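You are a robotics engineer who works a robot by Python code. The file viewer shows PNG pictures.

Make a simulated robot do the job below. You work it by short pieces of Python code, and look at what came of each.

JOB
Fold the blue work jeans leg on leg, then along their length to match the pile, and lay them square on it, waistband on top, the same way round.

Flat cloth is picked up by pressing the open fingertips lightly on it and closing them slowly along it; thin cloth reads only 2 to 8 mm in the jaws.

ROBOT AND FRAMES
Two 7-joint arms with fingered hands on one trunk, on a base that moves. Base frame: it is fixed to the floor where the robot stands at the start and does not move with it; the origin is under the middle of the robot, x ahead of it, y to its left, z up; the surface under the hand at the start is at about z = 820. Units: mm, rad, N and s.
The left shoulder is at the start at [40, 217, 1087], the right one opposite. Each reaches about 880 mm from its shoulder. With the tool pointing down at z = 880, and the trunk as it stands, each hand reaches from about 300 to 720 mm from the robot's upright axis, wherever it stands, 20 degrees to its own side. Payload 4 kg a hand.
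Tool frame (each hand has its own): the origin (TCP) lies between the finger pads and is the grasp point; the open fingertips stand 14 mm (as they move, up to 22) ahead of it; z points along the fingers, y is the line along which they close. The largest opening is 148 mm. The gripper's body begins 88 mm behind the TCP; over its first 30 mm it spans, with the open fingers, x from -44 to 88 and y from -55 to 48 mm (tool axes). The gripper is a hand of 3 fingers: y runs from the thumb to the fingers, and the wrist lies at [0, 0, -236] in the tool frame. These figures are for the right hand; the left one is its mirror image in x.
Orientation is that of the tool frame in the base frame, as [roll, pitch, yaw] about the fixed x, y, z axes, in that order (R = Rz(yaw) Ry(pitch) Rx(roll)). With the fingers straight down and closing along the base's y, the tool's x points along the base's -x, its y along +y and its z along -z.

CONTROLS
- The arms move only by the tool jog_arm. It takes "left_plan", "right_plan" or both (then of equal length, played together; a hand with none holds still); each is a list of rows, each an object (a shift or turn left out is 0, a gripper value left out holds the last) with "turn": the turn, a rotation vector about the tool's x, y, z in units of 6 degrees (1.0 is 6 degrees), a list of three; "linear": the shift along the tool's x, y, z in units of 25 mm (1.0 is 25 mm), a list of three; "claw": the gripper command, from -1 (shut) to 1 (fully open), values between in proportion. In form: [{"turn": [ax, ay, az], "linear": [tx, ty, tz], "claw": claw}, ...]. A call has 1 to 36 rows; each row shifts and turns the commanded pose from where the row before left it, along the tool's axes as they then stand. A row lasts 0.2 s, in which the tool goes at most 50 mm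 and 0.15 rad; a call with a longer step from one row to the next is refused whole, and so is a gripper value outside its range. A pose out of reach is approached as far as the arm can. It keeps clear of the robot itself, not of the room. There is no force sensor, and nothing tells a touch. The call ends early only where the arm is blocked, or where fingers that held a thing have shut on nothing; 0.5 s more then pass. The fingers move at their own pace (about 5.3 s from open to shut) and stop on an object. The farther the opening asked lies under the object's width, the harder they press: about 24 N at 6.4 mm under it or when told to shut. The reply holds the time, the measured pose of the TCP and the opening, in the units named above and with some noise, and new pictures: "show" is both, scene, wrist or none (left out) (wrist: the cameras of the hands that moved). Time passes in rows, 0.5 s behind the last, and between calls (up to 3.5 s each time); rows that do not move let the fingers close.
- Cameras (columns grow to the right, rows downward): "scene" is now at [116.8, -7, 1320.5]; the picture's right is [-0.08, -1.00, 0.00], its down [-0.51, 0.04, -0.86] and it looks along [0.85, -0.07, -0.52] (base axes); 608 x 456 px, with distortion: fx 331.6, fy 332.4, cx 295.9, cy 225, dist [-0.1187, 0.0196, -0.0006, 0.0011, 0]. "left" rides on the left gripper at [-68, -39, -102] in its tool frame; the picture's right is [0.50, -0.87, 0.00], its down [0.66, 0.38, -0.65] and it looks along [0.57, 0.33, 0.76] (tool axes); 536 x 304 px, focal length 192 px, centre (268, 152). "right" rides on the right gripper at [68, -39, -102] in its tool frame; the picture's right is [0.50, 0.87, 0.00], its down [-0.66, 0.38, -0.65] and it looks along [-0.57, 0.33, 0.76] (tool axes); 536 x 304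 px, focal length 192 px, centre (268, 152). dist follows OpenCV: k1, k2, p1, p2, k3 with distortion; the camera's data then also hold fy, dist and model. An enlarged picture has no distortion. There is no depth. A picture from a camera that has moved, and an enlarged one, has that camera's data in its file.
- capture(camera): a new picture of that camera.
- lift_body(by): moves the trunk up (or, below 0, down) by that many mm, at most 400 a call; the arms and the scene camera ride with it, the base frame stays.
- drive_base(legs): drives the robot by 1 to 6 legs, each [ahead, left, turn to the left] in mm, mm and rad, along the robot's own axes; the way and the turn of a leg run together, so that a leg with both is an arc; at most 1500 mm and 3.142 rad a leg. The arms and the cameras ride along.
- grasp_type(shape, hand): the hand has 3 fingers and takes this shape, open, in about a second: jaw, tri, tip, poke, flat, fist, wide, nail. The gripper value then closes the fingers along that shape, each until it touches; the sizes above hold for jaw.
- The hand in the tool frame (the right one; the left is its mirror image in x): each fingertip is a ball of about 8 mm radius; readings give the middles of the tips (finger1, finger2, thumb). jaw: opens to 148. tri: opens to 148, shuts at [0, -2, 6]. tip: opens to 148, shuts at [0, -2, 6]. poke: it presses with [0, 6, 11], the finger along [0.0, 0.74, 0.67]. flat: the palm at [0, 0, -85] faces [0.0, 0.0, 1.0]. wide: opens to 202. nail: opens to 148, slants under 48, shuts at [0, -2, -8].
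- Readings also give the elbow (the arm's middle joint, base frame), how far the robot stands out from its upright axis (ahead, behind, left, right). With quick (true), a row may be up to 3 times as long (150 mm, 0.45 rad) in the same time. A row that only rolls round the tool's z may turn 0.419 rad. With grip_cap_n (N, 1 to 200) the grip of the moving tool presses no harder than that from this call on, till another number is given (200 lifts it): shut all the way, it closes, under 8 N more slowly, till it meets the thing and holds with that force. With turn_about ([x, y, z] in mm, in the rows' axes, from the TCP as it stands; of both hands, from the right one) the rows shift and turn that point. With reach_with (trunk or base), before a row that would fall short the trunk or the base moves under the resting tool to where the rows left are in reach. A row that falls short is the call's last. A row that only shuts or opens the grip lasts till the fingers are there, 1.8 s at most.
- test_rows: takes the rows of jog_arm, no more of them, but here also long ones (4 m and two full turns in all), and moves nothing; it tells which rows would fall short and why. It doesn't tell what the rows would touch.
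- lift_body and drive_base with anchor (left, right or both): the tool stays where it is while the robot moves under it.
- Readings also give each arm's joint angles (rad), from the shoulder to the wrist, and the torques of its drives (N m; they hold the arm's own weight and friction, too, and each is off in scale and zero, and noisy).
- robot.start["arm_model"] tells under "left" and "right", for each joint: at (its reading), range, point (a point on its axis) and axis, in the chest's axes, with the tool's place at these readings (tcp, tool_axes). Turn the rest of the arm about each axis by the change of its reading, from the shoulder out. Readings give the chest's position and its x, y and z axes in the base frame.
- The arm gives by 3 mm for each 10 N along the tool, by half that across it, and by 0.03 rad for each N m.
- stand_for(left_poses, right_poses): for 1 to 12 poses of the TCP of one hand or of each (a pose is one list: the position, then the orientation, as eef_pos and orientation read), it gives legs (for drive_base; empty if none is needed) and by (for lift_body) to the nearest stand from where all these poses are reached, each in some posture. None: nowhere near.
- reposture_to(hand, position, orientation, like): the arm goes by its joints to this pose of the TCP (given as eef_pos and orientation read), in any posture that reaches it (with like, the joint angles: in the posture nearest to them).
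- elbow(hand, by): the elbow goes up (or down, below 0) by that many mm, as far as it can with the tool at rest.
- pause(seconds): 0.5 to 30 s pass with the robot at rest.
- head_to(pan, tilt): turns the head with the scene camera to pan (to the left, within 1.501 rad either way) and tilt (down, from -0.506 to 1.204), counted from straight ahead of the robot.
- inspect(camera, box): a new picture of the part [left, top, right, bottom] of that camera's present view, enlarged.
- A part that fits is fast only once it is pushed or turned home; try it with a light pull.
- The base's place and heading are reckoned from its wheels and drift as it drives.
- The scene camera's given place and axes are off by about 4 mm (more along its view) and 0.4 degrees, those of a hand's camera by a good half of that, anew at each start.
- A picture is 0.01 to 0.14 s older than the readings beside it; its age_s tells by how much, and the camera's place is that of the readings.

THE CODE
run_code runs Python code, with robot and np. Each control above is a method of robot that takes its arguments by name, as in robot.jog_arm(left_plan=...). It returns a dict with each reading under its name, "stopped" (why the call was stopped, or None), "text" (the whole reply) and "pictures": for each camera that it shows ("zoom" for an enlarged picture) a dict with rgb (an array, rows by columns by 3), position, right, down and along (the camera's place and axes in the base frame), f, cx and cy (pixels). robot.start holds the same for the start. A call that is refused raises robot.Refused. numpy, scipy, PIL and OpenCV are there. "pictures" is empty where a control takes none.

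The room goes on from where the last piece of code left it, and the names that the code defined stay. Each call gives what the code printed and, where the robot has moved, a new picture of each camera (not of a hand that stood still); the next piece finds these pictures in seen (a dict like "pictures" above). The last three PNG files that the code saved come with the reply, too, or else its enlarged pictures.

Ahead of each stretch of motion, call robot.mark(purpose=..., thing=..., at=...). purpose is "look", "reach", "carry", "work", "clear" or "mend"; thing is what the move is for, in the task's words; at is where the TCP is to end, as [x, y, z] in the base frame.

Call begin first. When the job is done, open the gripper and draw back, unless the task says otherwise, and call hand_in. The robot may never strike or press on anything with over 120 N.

Request:
begin()

```text
The code runs in /workdir/runs/start0.
time: 0.0
left_eef_pos: [540.2, 277.9, 1091.2]
left_orientation: [-3.142, -0.002, 3.142]
left_width: 148.0
left_shape: jaw
left_fingertips: [[-71.4, 39.9, 5.7], [71.2, 40.3, 6.1], [-0.2, -81.1, 5.7]]
left_joint angles: [2.199, 0.632, -1.906, 1.278, -1.892, 2.204, -1.744]
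left_joint torques: [17.21, -2.46, 5.87, -2.05, 0.13, 0.0, -0.36]
left_elbow: [298.0, 409.0, 1262.0]
right_eef_pos: [398.1, -214.4, 1083.3]
right_orientation: [3.142, 0.0, 3.142]
right_width: 148.0
right_shape: jaw
right_fingertips: [[71.1, 41.4, 6.2], [-71.2, 41.0, 5.8], [0.5, -82.0, 5.8]]
right_joint angles: [2.004, 0.775, -1.354, 1.923, -2.054, 2.492, 1.866]
right_joint torques: [13.07, -3.28, 5.19, -1.54, -0.08, 0.07, -0.06]
right_elbow: [293.0, -451.0, 1211.0]
trunk travel left (down, up): [-257.0, 249.0]
robot x, y, heading: [2.7, -1.4, -0.001]
stands out: [640.0, 280.0, 490.0, 520.0]
chest position: [4.8, -0.0, 1086.4]
chest axes: [[1.0, 0.0, -0.0044], [0.0, 1.0, 0.0], [0.0044, 0.0, 1.0]]
head pan, tilt: [-0.077, 0.538]
at 0 s; pictures: scene, right, left
```

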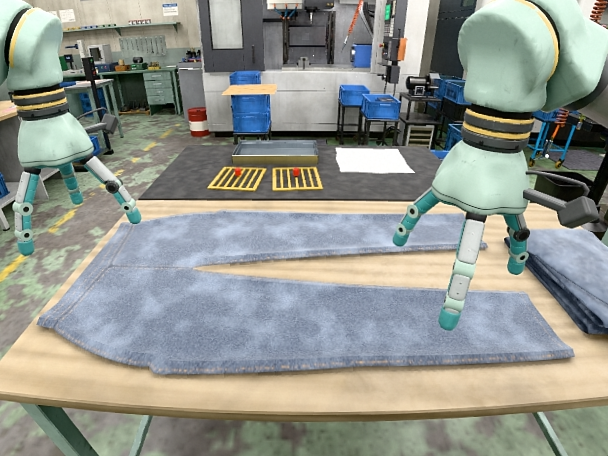

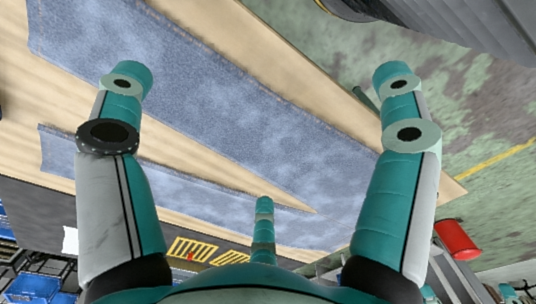

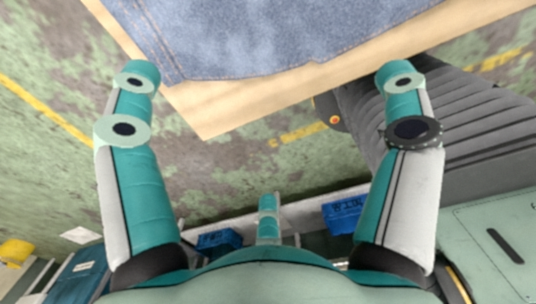

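```python
import json, cv2
from PIL import Image
s=robot.start
print(s.keys())
for k,v in s.items():
    if k not in('pictures','text','arm_model'): print(k,v)
print(s['arm_model'])
for k,p in s['pictures'].items():
    print(k,{a:(b if a!='rgb' else b.shape) for a,b in p.items()})
p=s['pictures']['scene']
Image.fromarray(p['rgb']).resize((1216,912),Image.LANCZOS).save('s0.png')
```

```text
dict_keys(['stopped', 'text', 'time', 'left_eef_pos', 'left_orientation', 'left_width', 'left_shape', 'left_fingertips', 'left_joint angles', 'left_joint torques', 'left_elbow', 'right_eef_pos', 'right_orientation', 'right_width', 'right_shape', 'right_fingertips', 'right_joint angles', 'right_joint torques', 'right_elbow', 'trunk travel left (down, up)', 'robot x, y, heading', 'stands out', 'chest position', 'chest axes', 'head pan, tilt', 'pictures', 'arm_model'])
stopped None
time 0.0
left_eef_pos [540.2, 277.9, 1091.2]
left_orientation [-3.142, -0.002, 3.142]
left_width 148.0
left_shape jaw
left_fingertips [[-71.4, 39.9, 5.7], [71.2, 40.3, 6.1], [-0.2, -81.1, 5.7]]
left_joint angles [2.199, 0.632, -1.906, 1.278, -1.892, 2.204, -1.744]
left_joint torques [17.21, -2.46, 5.87, -2.05, 0.13, 0.0, -0.36]
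left_elbow [298.0, 409.0, 1262.0]
right_eef_pos [398.1, -214.4, 1083.3]
right_orientation [3.142, 0.0, 3.142]
right_width 148.0
right_shape jaw
right_fingertips [[71.1, 41.4, 6.2], [-71.2, 41.0, 5.8], [0.5, -82.0, 5.8]]
right_joint angles [2.004, 0.775, -1.354, 1.923, -2.054, 2.492, 1.866]
right_joint torques [13.07, -3.28, 5.19, -1.54, -0.08, 0.07, -0.06]
right_elbow [293.0, -451.0, 1211.0]
trunk travel left (down, up) [-257.0, 249.0]
robot x, y, heading [2.7, -1.4, -0.001]
stands out [640.0, 280.0, 490.0, 520.0]
chest position [4.8, -0.0, 1086.4]
chest axes [[1.0, 0.0, -0.0044], [0.0, 1.0, 0.0], [0.0044, 0.0, 1.0]]
head pan, tilt [-0.077, 0.538]
{'left': {'at': [2.19981, 0.63216, -1.90642, 1.2781, -1.89106, 2.2047, -1.74393], 'range': [[-1.15192, 2.96706], [-0.40143, 2.56563], [-2.56563, 2.56563], [0.03491, 2.51327], [-2.86234, 2.86234], [-2.86234, 2.86234], [-3.00197, 3.00197]], 'point': [[35.2, 146.4, 1.0], [35.2, 216.6, 1.0], [106.4, 281.3, 53.3], [292.1, 409.5, 177.3], [376.7, 383.4, 208.3], [528.8, 277.8, 246.0], [529.2, 277.9, 191.0]], 'axis': [[0.0, -1.0, 0.0], [-0.5919, 0.0, 0.806], [-0.6503, -0.5909, -0.4775], [0.402, 0.2657, -0.8762], [-0.8048, 0.5588, -0.1998], [-0.1534, 0.8527, 0.4994], [-0.0075, -0.0004, 1.0]], 'slides': [False, False, False, False, False, False, False], 'tcp': [530.5, 277.9, 10.3], 'tool_axes': [[-1.0, -0.0005, -0.0075], [-0.0005, 1.0, 0.0004], [0.0075, 0.0004, -1.0]]}, 'right': {'at': [2.00381, 0.77475, -1.35403, 1.9237, -2.05513, 2.49268, 1.86523], 'range': [[-1.15192, 2.96706], [-0.40143, 2.56563], [-2.56563, 2.56563], [0.03491, 2.51327], [-2.86234, 2.86234], [-2.86234, 2.86234], [-3.00197, 3.00197]], 'point': [[35.2, -146.4, 1.0], [35.2, -216.6, 1.0], [106.1, -293.2, 34.1], [287.5, -451.1, 126.1], [335.3, -383.9, 170.8], [386.6, -214.5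, 236.8], [387.1, -214.5, 181.8]], 'axis': [[0.0, -1.0, 0.0], [0.4236, 0.0, -0.9058], [0.6473, -0.6996, 0.3027], [-0.55, -0.1537, 0.8209], [0.2715, 0.8966, 0.3498], [-0.2477, 0.8287, -0.5019], [0.0082, 0.0003, -1.0]], 'slides': [False, False, False, False, False, False, False], 'tcp': [388.5, -214.4, 1.2], 'tool_axes': [[-1.0, -0.0006, -0.0082], [-0.0006, 1.0, 0.0003], [0.0082, 0.0003, -1.0]]}}
scene {'position': array([ 116.8,   -7. , 1320.5]), 'right': array([-7.69e-02, -9.97e-01,  3.00e-04]), 'down': array([-0.5137,  0.0393, -0.8571]), 'along': array([ 0.8545, -0.0661, -0.5152]), 'f': 331.6, 'cx': 295.9, 'cy': 225.0, 'fy': 332.4, 'dist': array([-0.1187,  0.0196, -0.0006,  0.0011,  0.    ]), 'model': 'radial', 'age_s': 0.087, 'rgb': (456, 608, 3)}
right {'position': array([ 329.9, -254.1, 1185. ]), 'right': array([-5.023e-01,  8.647e-01, -2.000e-04]), 'down': array([0.6541, 0.3801, 0.6539]), 'along': array([ 0.5656,  0.3284, -0.7565]), 'f': 192.0, 'cx': 268.0, 'cy': 152.0, 'age_s': 0.106, 'rgb': (304, 536, 3)}
left {'position': array([ 609. ,  238.2, 1192.5]), 'right': array([-4.980e-01, -8.672e-01,  2.000e-04]), 'down': array([-0.6559,  0.3768,  0.6541]), 'along': array([-0.5674,  0.3255, -0.7564]), 'f': 192.0, 'cx': 268.0, 'cy': 152.0, 'age_s': 0.097, 'rgb': (304, 536, 3)}
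at 0 s; pictures: s0.png
```

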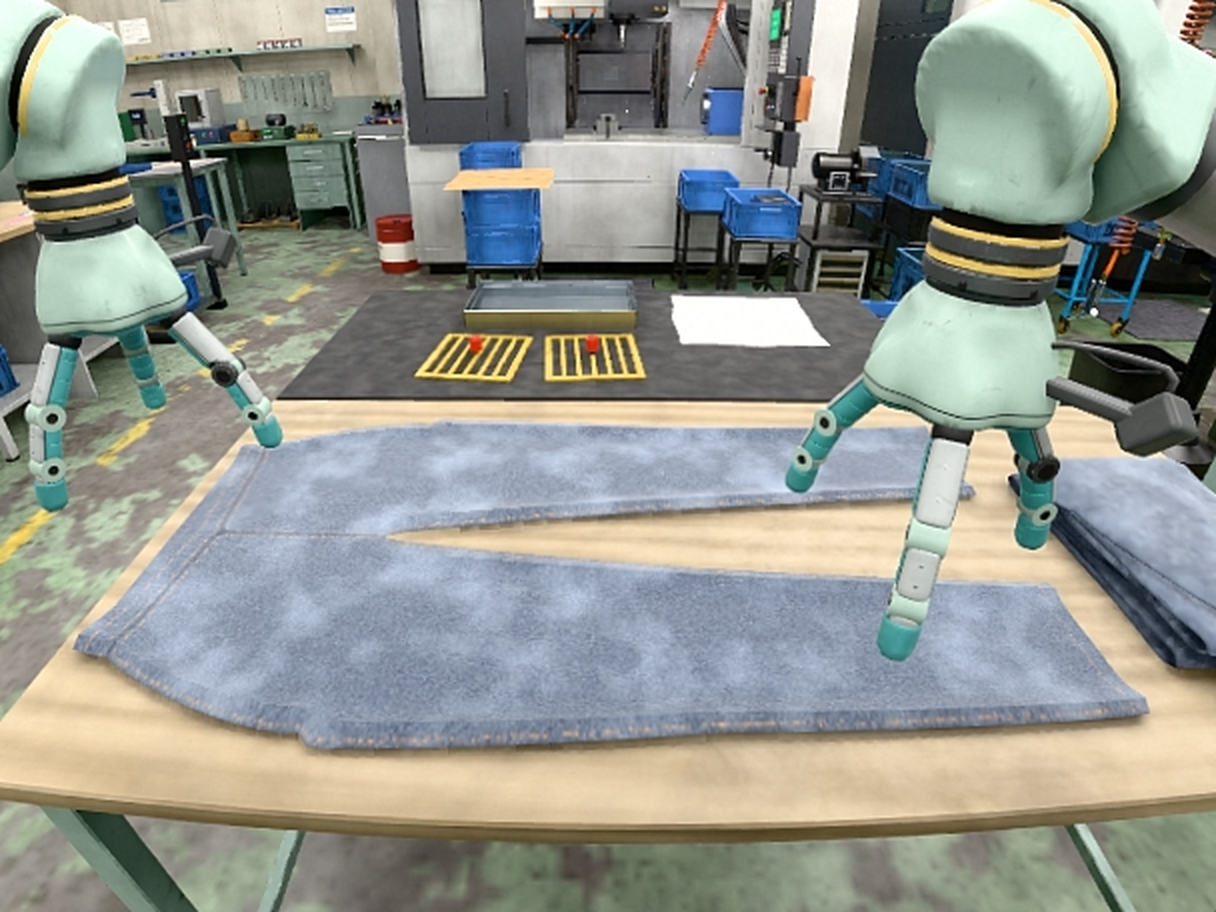

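```python
from scipy.spatial.transform import Rotation as Rot
def ray(p,u,v):
    fx=p['f']; fy=p.get('fy',fx)
    if 'dist' in p and p['dist'] is not None and np.any(np.array(p['dist'])!=0):
        K=np.array([[fx,0,p['cx']],[0,fy,p['cy']],[0,0,1.]])
        xy=cv2.undistortPointsIter(np.array([[[u,v]]],float),K,np.array(p['dist'],float),None,None,(3,100,1e-9))[0,0]
    else: xy=[(u-p['cx'])/fx,(v-p['cy'])/fy]
    d=xy[0]*np.array(p['right'])+xy[1]*np.array(p['down'])+np.array(p['along'])
    return d/np.linalg.norm(d)
def onz(p,u,v,z=820):
    d=ray(p,u,v); o=np.array(p['position']); return o+d*(z-o[2])/d[2]
def proj(p,P):
    P=np.atleast_2d(np.array(P,float))-np.array(p['position'])
    x=P@np.array(p['right']); y=P@np.array(p['down']); z=P@np.array(p['along'])
    x=x/z;y=y/z
    if 'dist' in p and p['dist'] is not None:
        k1,k2,p1,p2,k3=p['dist']; r2=x*x+y*y
        rad=1+k1*r2+k2*r2*r2+k3*r2**3
        x,y=x*rad+2*p1*x*y+p2*(r2+2*x*x), y*rad+p1*(r2+2*y*y)+2*p2*x*y
    return np.c_[p['f']*x+p['cx'],p.get('fy',p['f'])*y+p['cy']],z
def ortho(p,xr,yr,z=820,sc=1.0,grid=50,name=None):
    # top view: up = +x, left = +y
    xs=np.arange(xr[1],xr[0],-1/sc); ys=np.arange(yr[1],yr[0],-1/sc)
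    X,Y=np.meshgrid(xs,ys,indexing='ij')
    uv,d=proj(p,np.c_[X.ravel(),Y.ravel(),np.full(X.size,z)])
    uv[d<=0]=-1
    m=uv.reshape(X.shape+(2,)).astype(np.float32)
    im=cv2.remap(p['rgb'],m[...,0],m[...,1],cv2.INTER_CUBIC)
    im=np.ascontiguousarray(im)
    if grid:
        ov=im.copy()
        for x in range(int(np.ceil(xr[0]/grid))*grid,int(xr[1])+1,grid):
            r=int((xr[1]-x)*sc); cv2.line(ov,(0,r),(im.shape[1],r),(255,0,0),1)
        for y in range(int(np.ceil(yr[0]/grid))*grid,int(yr[1])+1,grid):
            c=int((yr[1]-y)*sc); cv2.line(ov,(c,0),(c,im.shape[0]),(255,0,0),1)
        im=cv2.addWeighted(ov,0.3,im,0.7,0)
        for x in range(int(np.ceil(xr[0]/grid))*grid,int(xr[1])+1,grid):
            r=int((xr[1]-x)*sc); cv2.putText(im,str(x),(2,r-2),0,0.4,(255,255,0),1)
        for y in range(int(np.ceil(yr[0]/grid))*grid,int(yr[1])+1,grid):
            c=int((yr[1]-y)*sc); cv2.putText(im,str(y),(c+2,12),0,0.4,(255,255,0),1)
    if name: Image.fromarray(im).save(name)
    return im
def up(p,name,k=2):
    im=p['rgb']; Image.fromarray(im).resize((im.shape[1]*k,im.shape[0]*k),Image.LANCZOS).save(name)
S0=robot.start['pictures']['scene']
ortho(S0,(300,1150),(-750,650),name='o0.png')
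robot.mark(purpose='look',thing='the pile',at=[398,-214,1083])
r=robot.head_to(pan=-0.75,tilt=0.6)
S1=r['pictures']['scene']; up(S1,'s1.png')
print(r['text'])
```

```text
time: 1.4
left_eef_pos: [540.6, 278.1, 1091.0]
left_orientation: [-3.142, -0.002, 3.142]
left_width: 148.0
left_shape: jaw
left_fingertips: [[-71.4, 39.9, 5.7], [71.2, 40.3, 6.1], [-0.2, -81.1, 5.7]]
left_joint angles: [2.199, 0.63, -1.908, 1.274, -1.89, 2.206, -1.747]
left_joint torques: [17.36, -2.39, 5.92, -2.0, 0.13, 0.01, -0.27]
left_elbow: [298.0, 409.0, 1262.0]
right_eef_pos: [398.4, -214.4, 1083.1]
right_orientation: [3.142, -0.002, 3.142]
right_width: 148.0
right_shape: jaw
right_fingertips: [[71.1, 41.4, 6.2], [-71.2, 41.0, 5.8], [0.5, -82.0, 5.8]]
right_joint angles: [2.004, 0.775, -1.354, 1.922, -2.056, 2.492, 1.864]
right_joint torques: [13.09, -3.37, 5.25, -1.5, -0.08, 0.09, -0.06]
right_elbow: [293.0, -451.0, 1211.0]
trunk travel left (down, up): [-257.0, 249.0]
robot x, y, heading: [2.7, -1.4, -0.001]
stands out: [640.0, 280.0, 480.0, 520.0]
chest position: [4.8, -0.0, 1086.4]
chest axes: [[1.0, 0.0, -0.0044], [0.0, 1.0, 0.0], [0.0044, 0.0, 1.0]]
head pan, tilt: [-0.75, 0.6]
at 1 s; pictures: scene, o0.png, s1.png
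```

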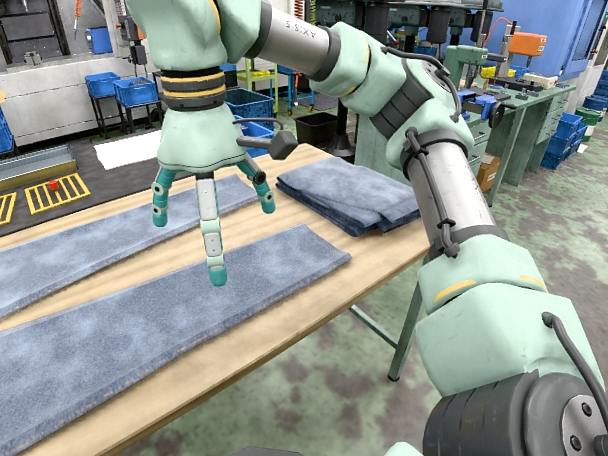

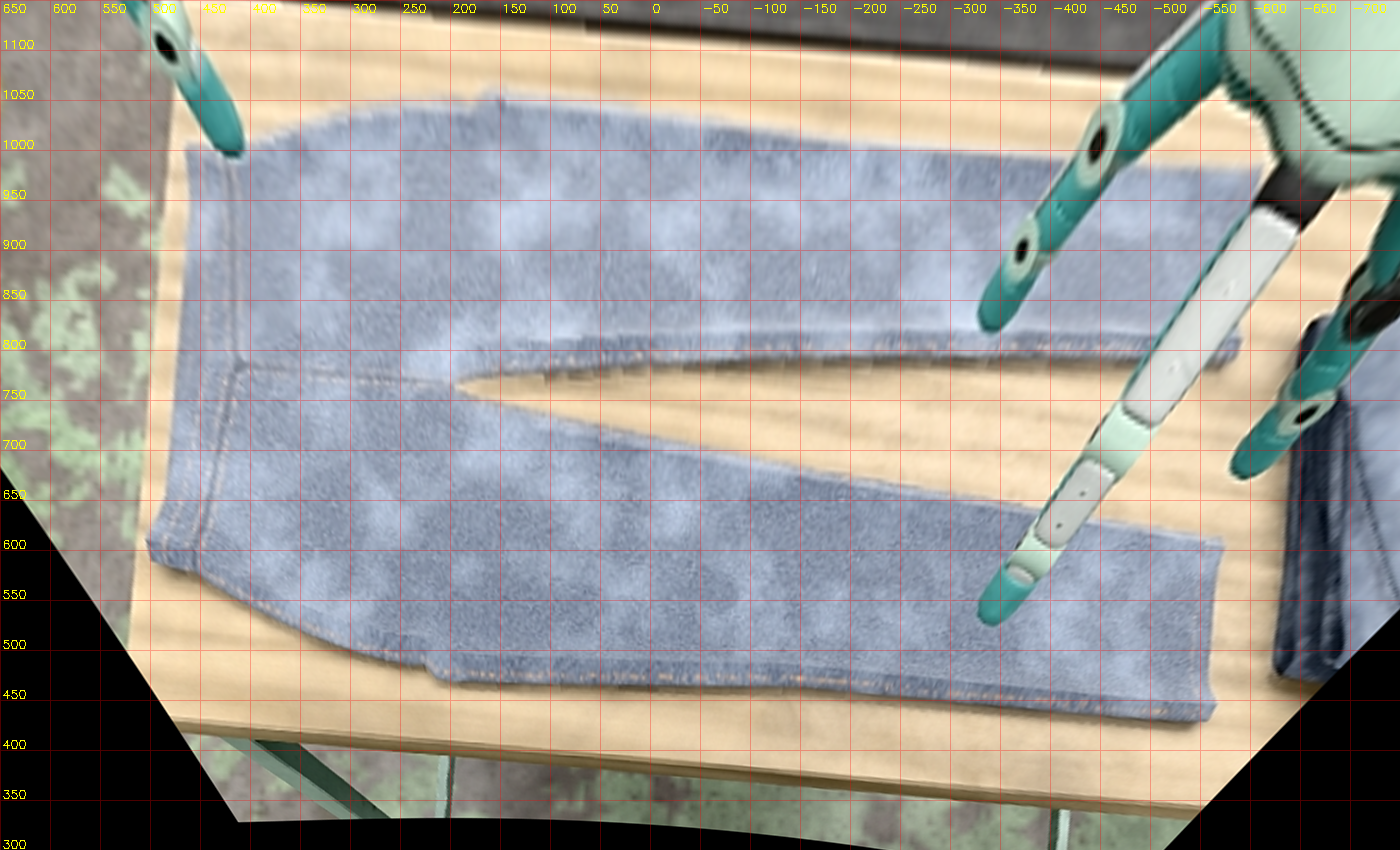

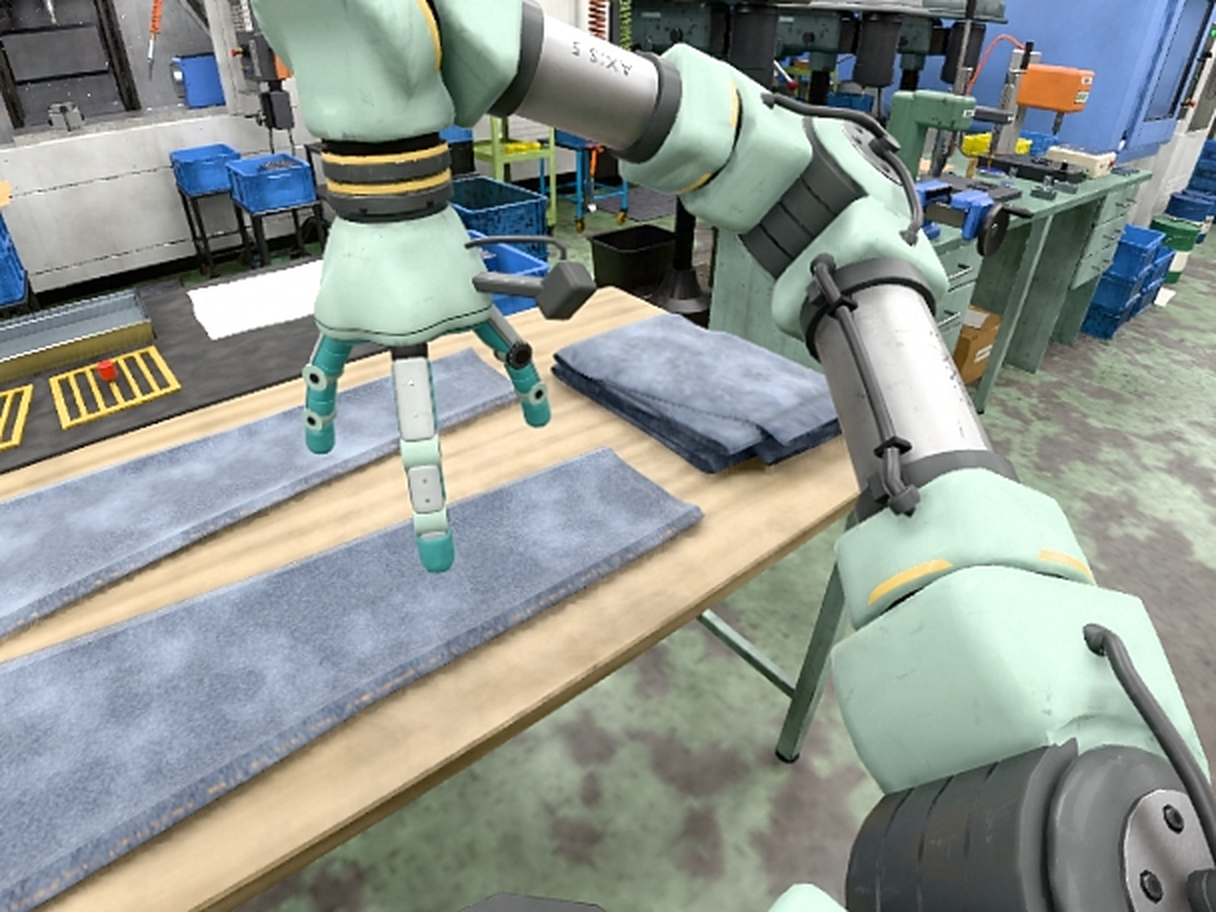

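```python
r=robot.inspect(camera='scene',box=[265,140,435,250])
Z1=r['pictures']['zoom']; print({a:(b if a!='rgb' else b.shape) for a,b in Z1.items()})
up(Z1,'z1.png',2)
ortho(Z1,(350,1000),(-1100,-500),z=820,sc=1.5,name='o1.png')
ortho(Z1,(350,1000),(-1100,-500),z=865,sc=1.5,name='o2.png')
```

```text
{'position': array([  91.3,  -61. , 1314.9]), 'right': array([-0.6815, -0.7318,  0.003 ]), 'down': array([-0.4166,  0.3846, -0.8238]), 'along': array([ 0.6017, -0.5626, -0.5669]), 'f': 1157.9, 'cx': 108.8, 'cy': 334.8, 'age_s': 0.101, 'rgb': (454, 608, 3)}
at 1 s; pictures: z1.png, o1.png, o2.png
```

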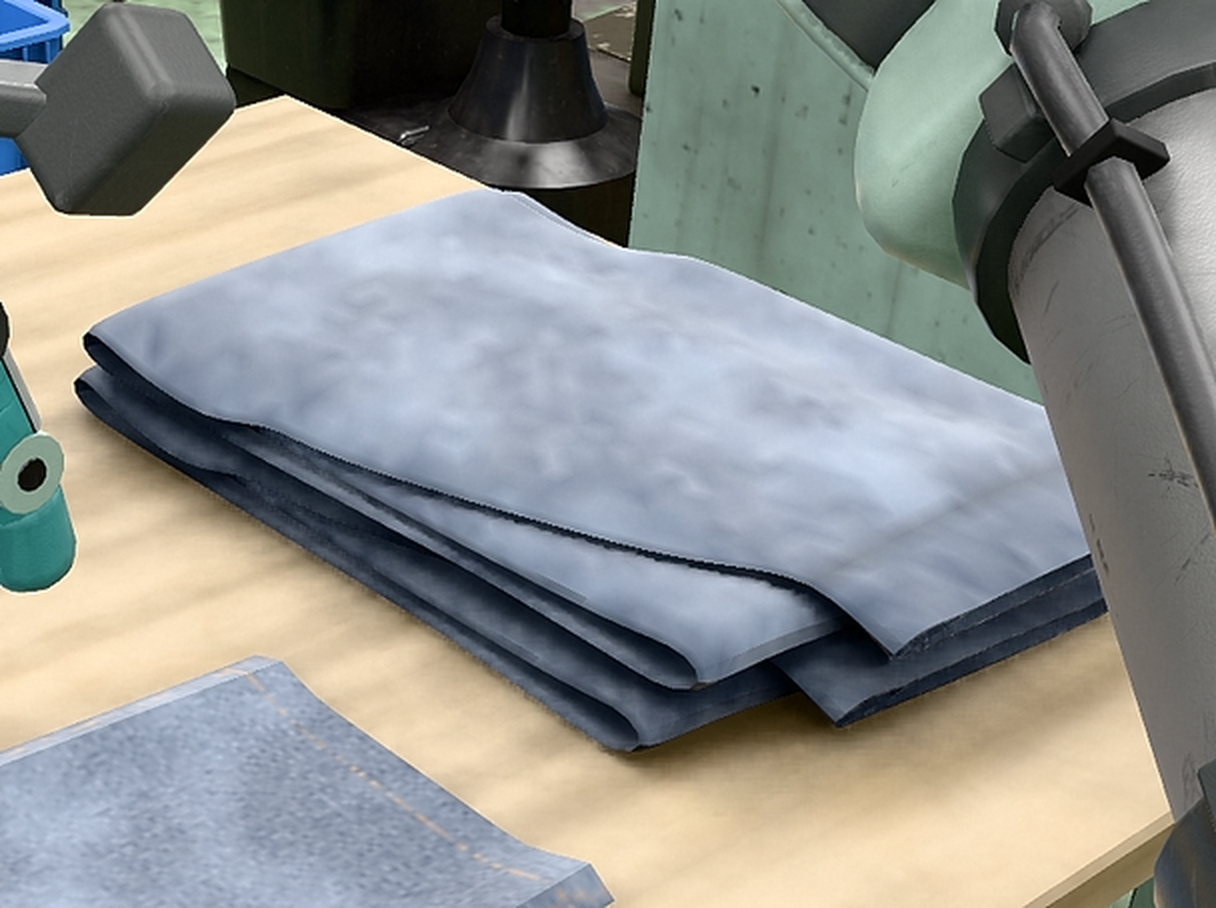

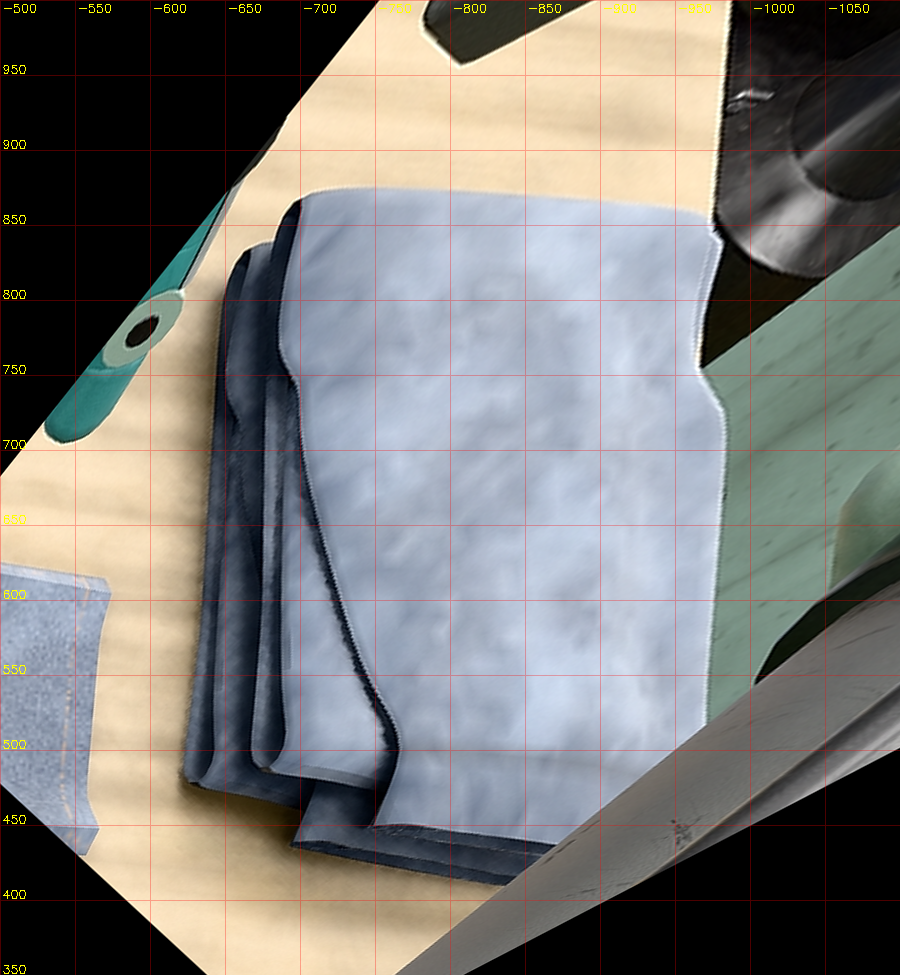

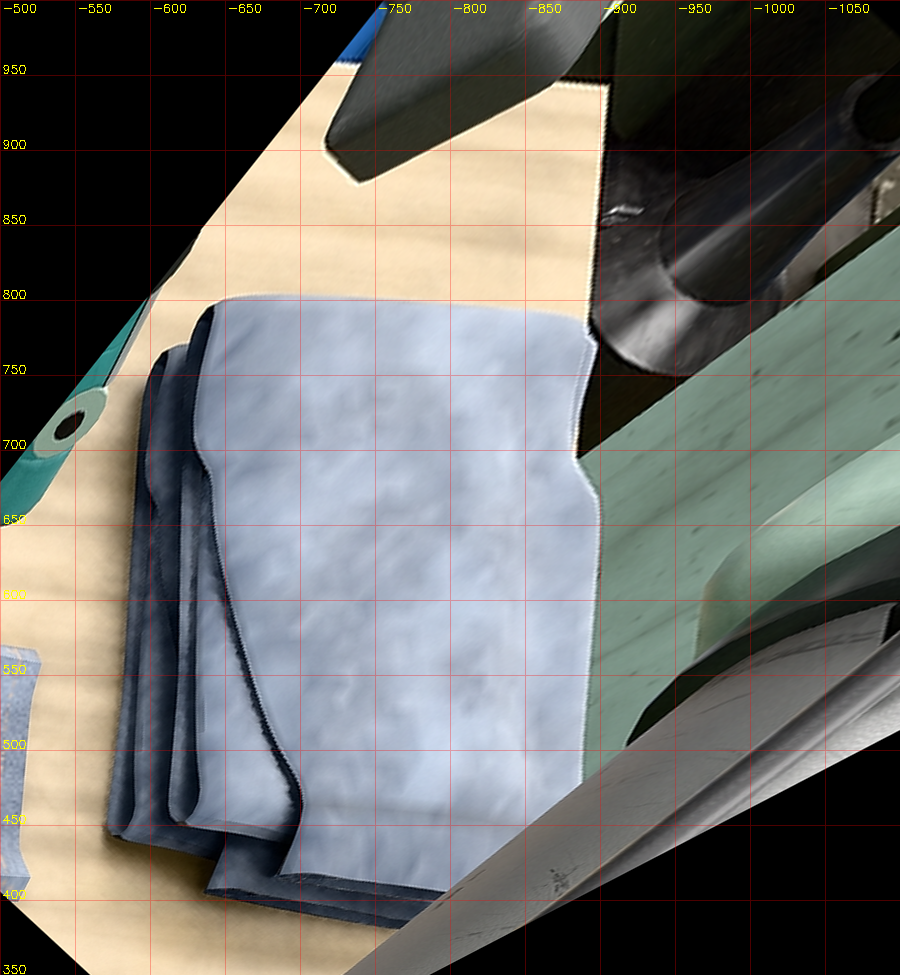

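```python
r=robot.inspect(camera='scene',box=[270,160,350,220]); Za=r['pictures']['zoom']; up(Za,'za.png',2)
r=robot.inspect(camera='scene',box=[335,190,425,250]); Zb=r['pictures']['zoom']; up(Zb,'zb.png',2)
r=robot.inspect(camera='scene',box=[260,210,370,295]); Zc=r['pictures']['zoom']; up(Zc,'zc.png',2)
```

```text
at 1 s; pictures: za.png, zb.png, zc.png
```

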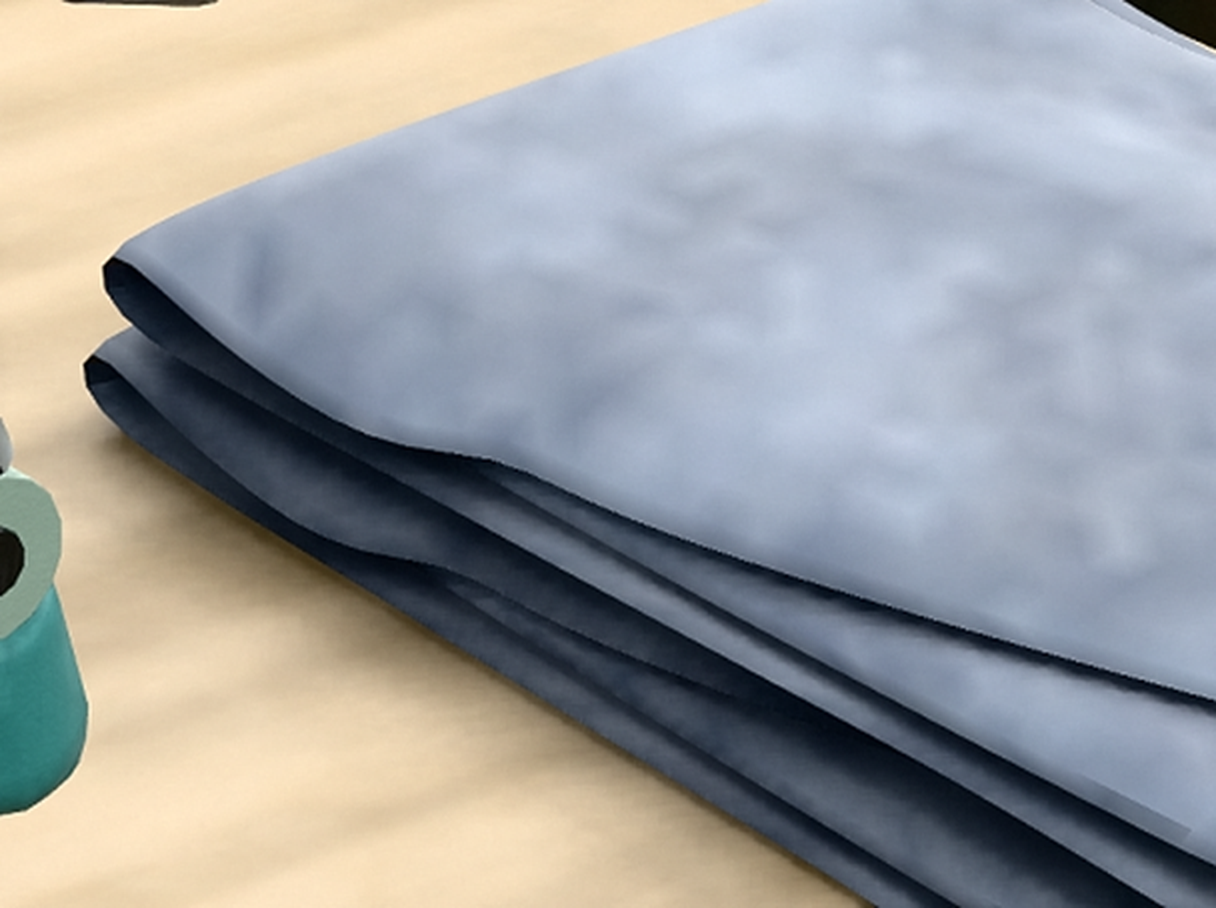

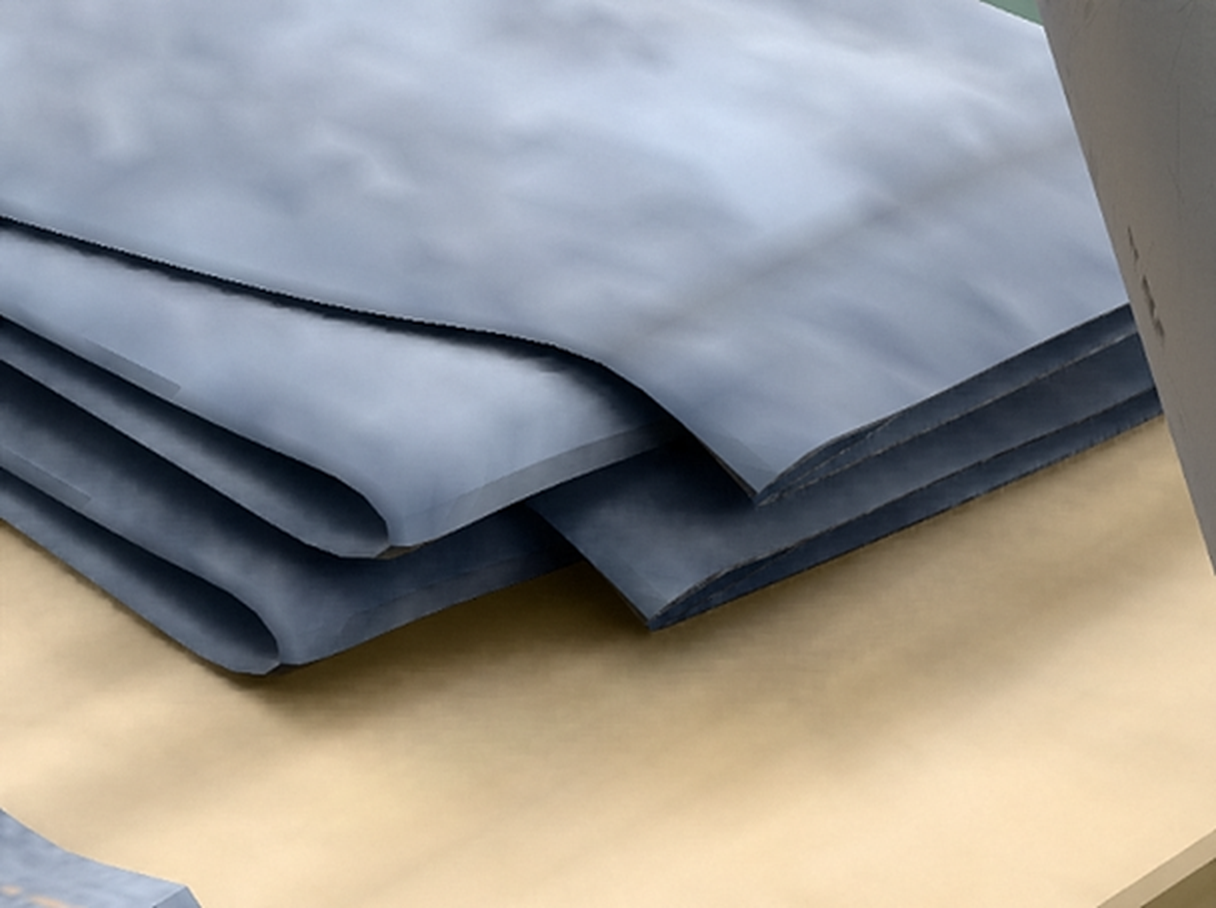

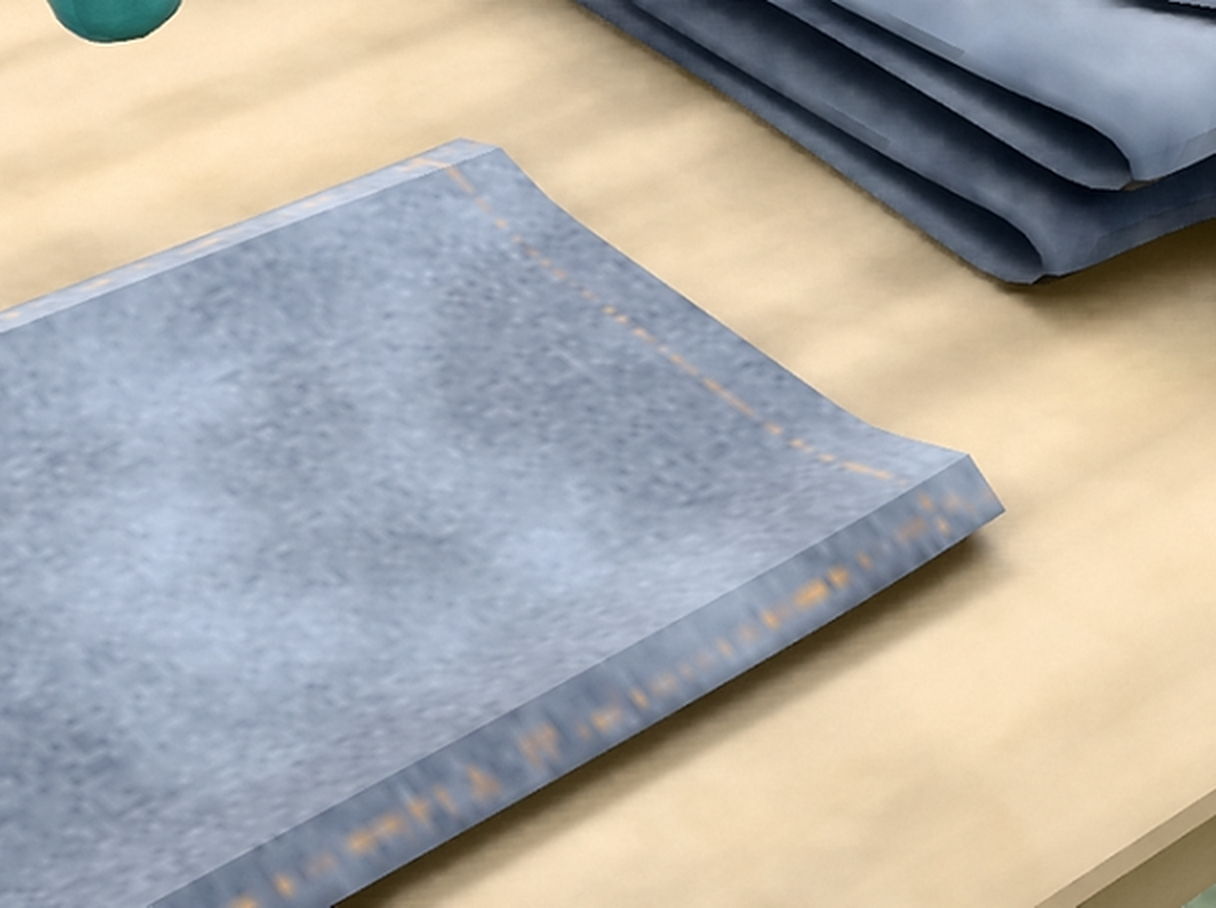

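```python
robot.mark(purpose='look',thing='room for the base at the table',at=[398,-214,1083])
r=robot.head_to(pan=0.0,tilt=0.95)
S2=r['pictures']['scene']; up(S2,'s2.png')
r=robot.capture(camera='left'); L0=r['pictures']['left']; up(L0,'l0.png')
r=robot.capture(camera='right'); R0=r['pictures']['right']; up(R0,'r0.png')
```

```text
at 3 s; pictures: scene, s2.png, l0.png, r0.png
```

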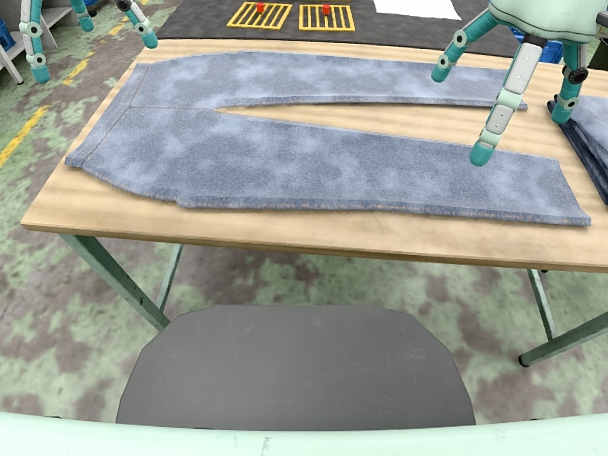

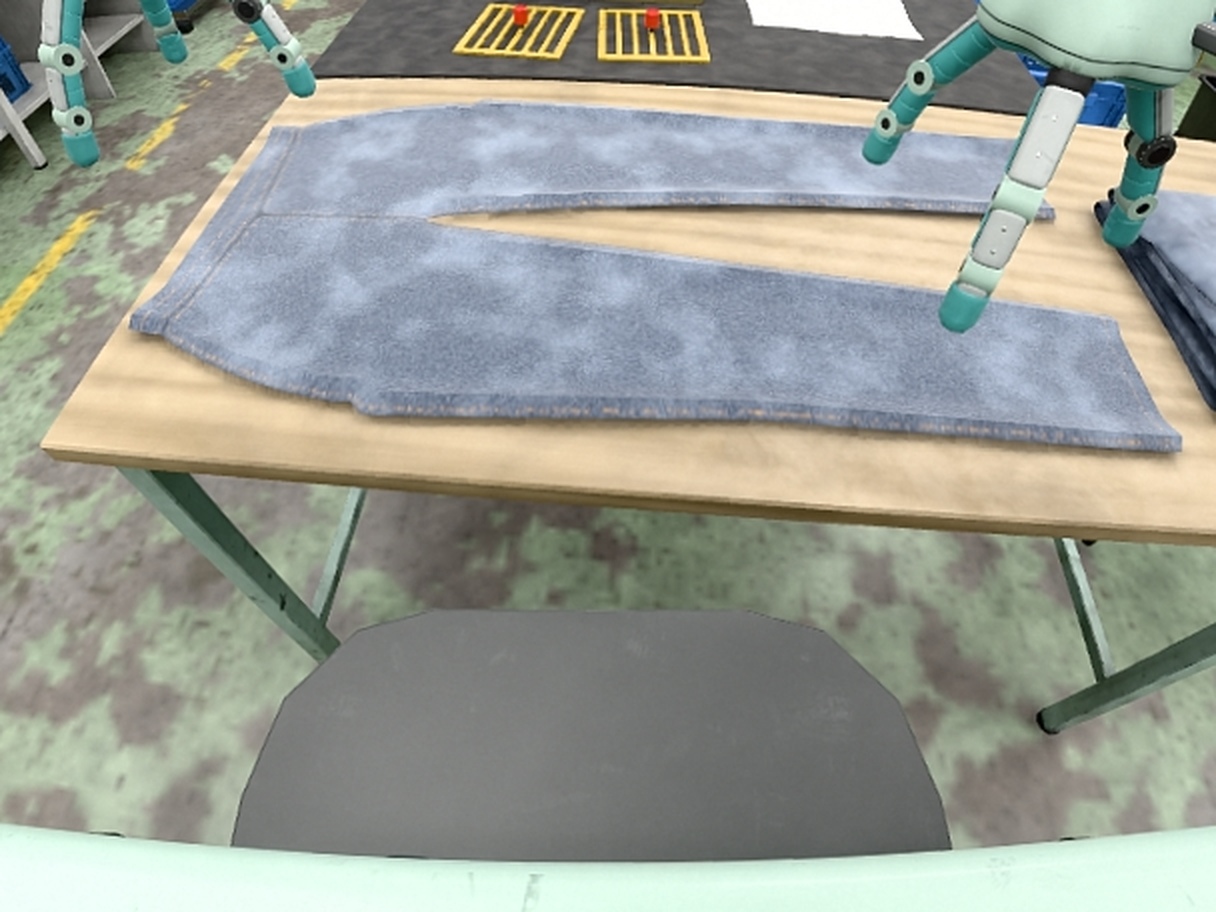

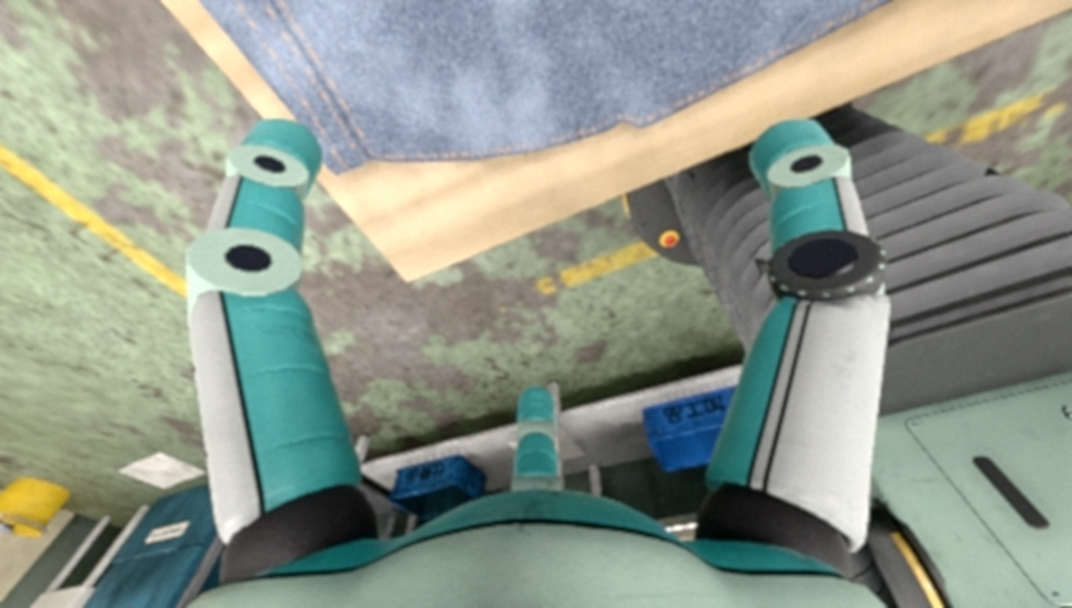

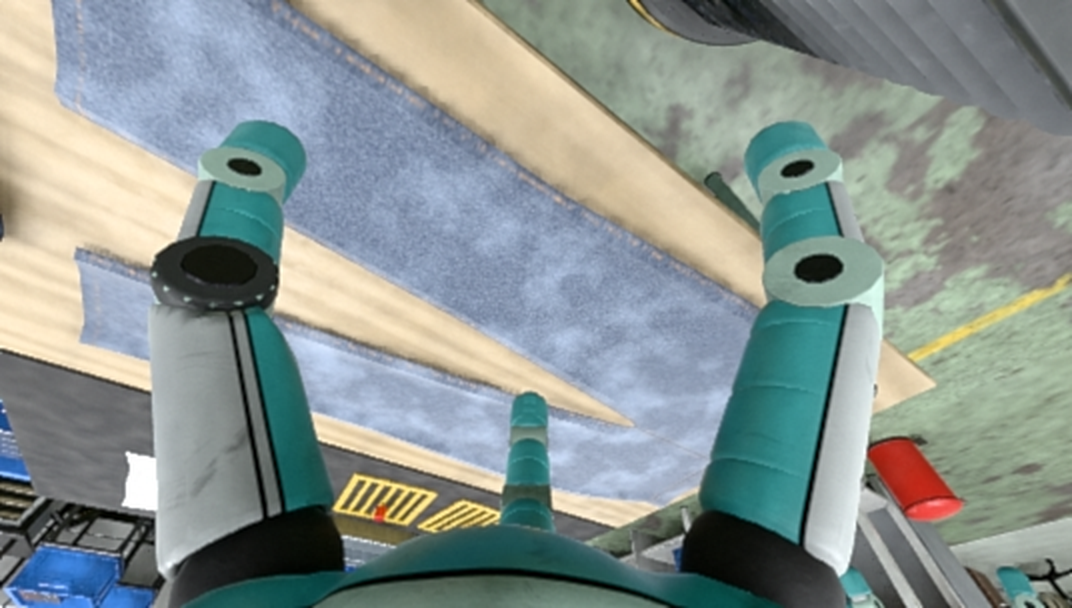

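```python
np.set_printoptions(precision=1,suppress=True,linewidth=160)
def tri(obs):
    A=np.zeros((3,3));b=np.zeros(3);rs=[]
    for p,u,v in obs:
        d=ray(p,u,v);M=np.eye(3)-np.outer(d,d);A+=M;b+=M@np.array(p['position']);rs.append((M,np.array(p['position'])))
    P=np.linalg.solve(A,b); return P,[round(float(np.linalg.norm(M@(P-o))),1) for M,o in rs]
print('table corner',tri([(S2,41/2,447/2),(L0,410/2,281/2),(R0,936/2,383/2)]))
print('crotch',tri([(S2,428/2,219/2),(S0,388/2,538/2),(R0,634/2,427/2)]))
print('waist corner',tri([(S2,130/2,328/2),(L0,335/2,173/2),(S0,74/2,648/2)]))
for nm,p,pts in [('L right sil',L0,[(850,105),(990,172),(1070,200)]),('L left sil',L0,[(680,185),(710,280),(745,345)]),('R sil',R0,[(760,42),(900,90),(1060,134)])]:
    for u,v in pts:
        d=ray(p,u/2,v/2);o=np.array(p['position'])
        h=d[:2]/np.linalg.norm(d[:2]); n=np.array([-h[1],h[0]]); dist=(o[:2]-[2.7,-1.4])@n
        t=-((o[:2]-[2.7,-1.4])@h)/np.linalg.norm(d[:2])
        print(nm,'tangent dist',round(dist),'closest',o+t*d)
print('grey edge')
for z in (250,350,1100,1150,1200):
    print(z,[onz(S2,u/2,v/2,z) for u,v in [(600,610),(430,611),(357,631),(287,697),(232,845)]])
print('legs', onz(S2,1048/2,728/2,0), onz(R0,712/2,178/2,0), onz(S2,1088/2,542/2,0))
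print('table edge',[onz(S2,u/2,v/2) for u,v in [(41,447),(600,487),(1210,533),(292,80)]])
for q in [(289,97),(1170,817),(470,190)]: print(onz(Z1,q[0]/2,q[1]/2))
print('R base', [onz(R0,u/2,v/2,300) for u,v in [(630,2),(680,35),(740,43)]])
print('L base', [onz(L0,u/2,v/2,300) for u,v in [(627,200),(640,240),(690,263)]])
```

```text
table corner (array([434.8, 520.7, 816.5]), [4.2, 3.9, 0.4])
crotch (array([760.3, 192.3, 820.9]), [1.9, 1.4, 0.5])
waist corner (array([577.6, 481.7, 832.1]), [1.1, 3.4, 2.3])
L right sil tangent dist 231 closest [ 158.5 -172.4  415.5]
L right sil tangent dist 224 closest [ 152.  -169.   710.9]
L right sil tangent dist 230 closest [ 157.4 -171.9  803.1]
L left sil tangent dist -109 closest [-19.9 105.5  98.8]
L left sil tangent dist -165 closest [-17.1 162.6 529.2]
L left sil tangent dist -168 closest [-16.8 165.1 720. ]
R sil tangent dist -239 closest [231.8  68.5 508.3]
R sil tangent dist -243 closest [235.4  67.3 800.2]
R sil tangent dist -239 closest [231.3  68.6 933. ]
grey edge
250 [array([513.7, -13. , 250. ]), array([509.6, 268.6, 250. ]), array([472.4, 385.9, 250. ]), array([360.7, 479.7, 250. ]), array([144.2, 515.4, 250. ])]
350 [array([473.7, -11.8, 350. ]), array([470. , 242.7, 350. ]), array([436.4, 348.7, 350. ]), array([335.5, 433.4, 350. ]), array([139.8, 465.6, 350. ])]
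1100 [array([ 173.7,   -2.3, 1100. ]), array([ 172.9,   48.4, 1100. ]), array([ 166.3,   69.4, 1100. ]), array([ 146.2,   86.3, 1100. ]), array([ 107.3,   92.7, 1100. ])]
1150 [array([ 153.7,   -1.6, 1150. ]), array([ 153.1,   35.4, 1150. ]), array([ 148.3,   50.8, 1150. ]), array([ 133.6,   63.1, 1150. ]), array([ 105.1,   67.8, 1150. ])]
1200 [array([ 133.7,   -1. , 1200. ]), array([ 133.3,   22.4, 1200. ]), array([ 130.2,   32.2, 1200. ]), array([ 121.,   40., 1200.]), array([ 102.9,   43. , 1200. ])]
legs [ 350.  -888.7    0. ] [476.3 477.8   0. ] [  753.9 -1145.1     0. ]
table edge [array([433.7, 523. , 820. ]), array([393.3,  -6.5, 820. ]), array([ 341.7, -540.8,  820. ]), array([1152.4,  479.5,  820. ])]
[1023.1 -988.1  820. ]
[ 327.4 -732.8  820. ]
[ 858.3 -963.4  820. ]
R base [array([279.3, -86.2, 300. ]), array([270.3,  27.4, 300. ]), array([221.8, 136. , 300. ])]
L base [array([123.1, 255.6, 300. ]), array([ -3.1, 267.1, 300. ]), array([-144.7,  170.8,  300. ])]
at 3 s; pictures: none, as the robot has not moved
```

```python
r=robot.inspect(camera='scene',box=[50,30,250,180]); Zw=r['pictures']['zoom']; up(Zw,'zw.png',2)
r=robot.inspect(camera='scene',box=[180,20,380,170]); Zm=r['pictures']['zoom']; up(Zm,'zm.png',2)
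TH=np.radians(-4.86)
RT=np.array([[np.cos(TH),-np.sin(TH),0],[np.sin(TH),np.cos(TH),0],[0,0,1]])
def T2B(P): return np.array(P,float)@RT.T
def B2T(P): return np.array(P,float)@RT
def toT(p):
    q=dict(p)
    for k in('position','right','down','along'): q[k]=B2T(p[k])
    return q
ortho(toT(S2),(350,1150),(-700,650),z=828,name='o2.png');
```

```text
at 3 s; pictures: zw.png, zm.png, o2.png
```

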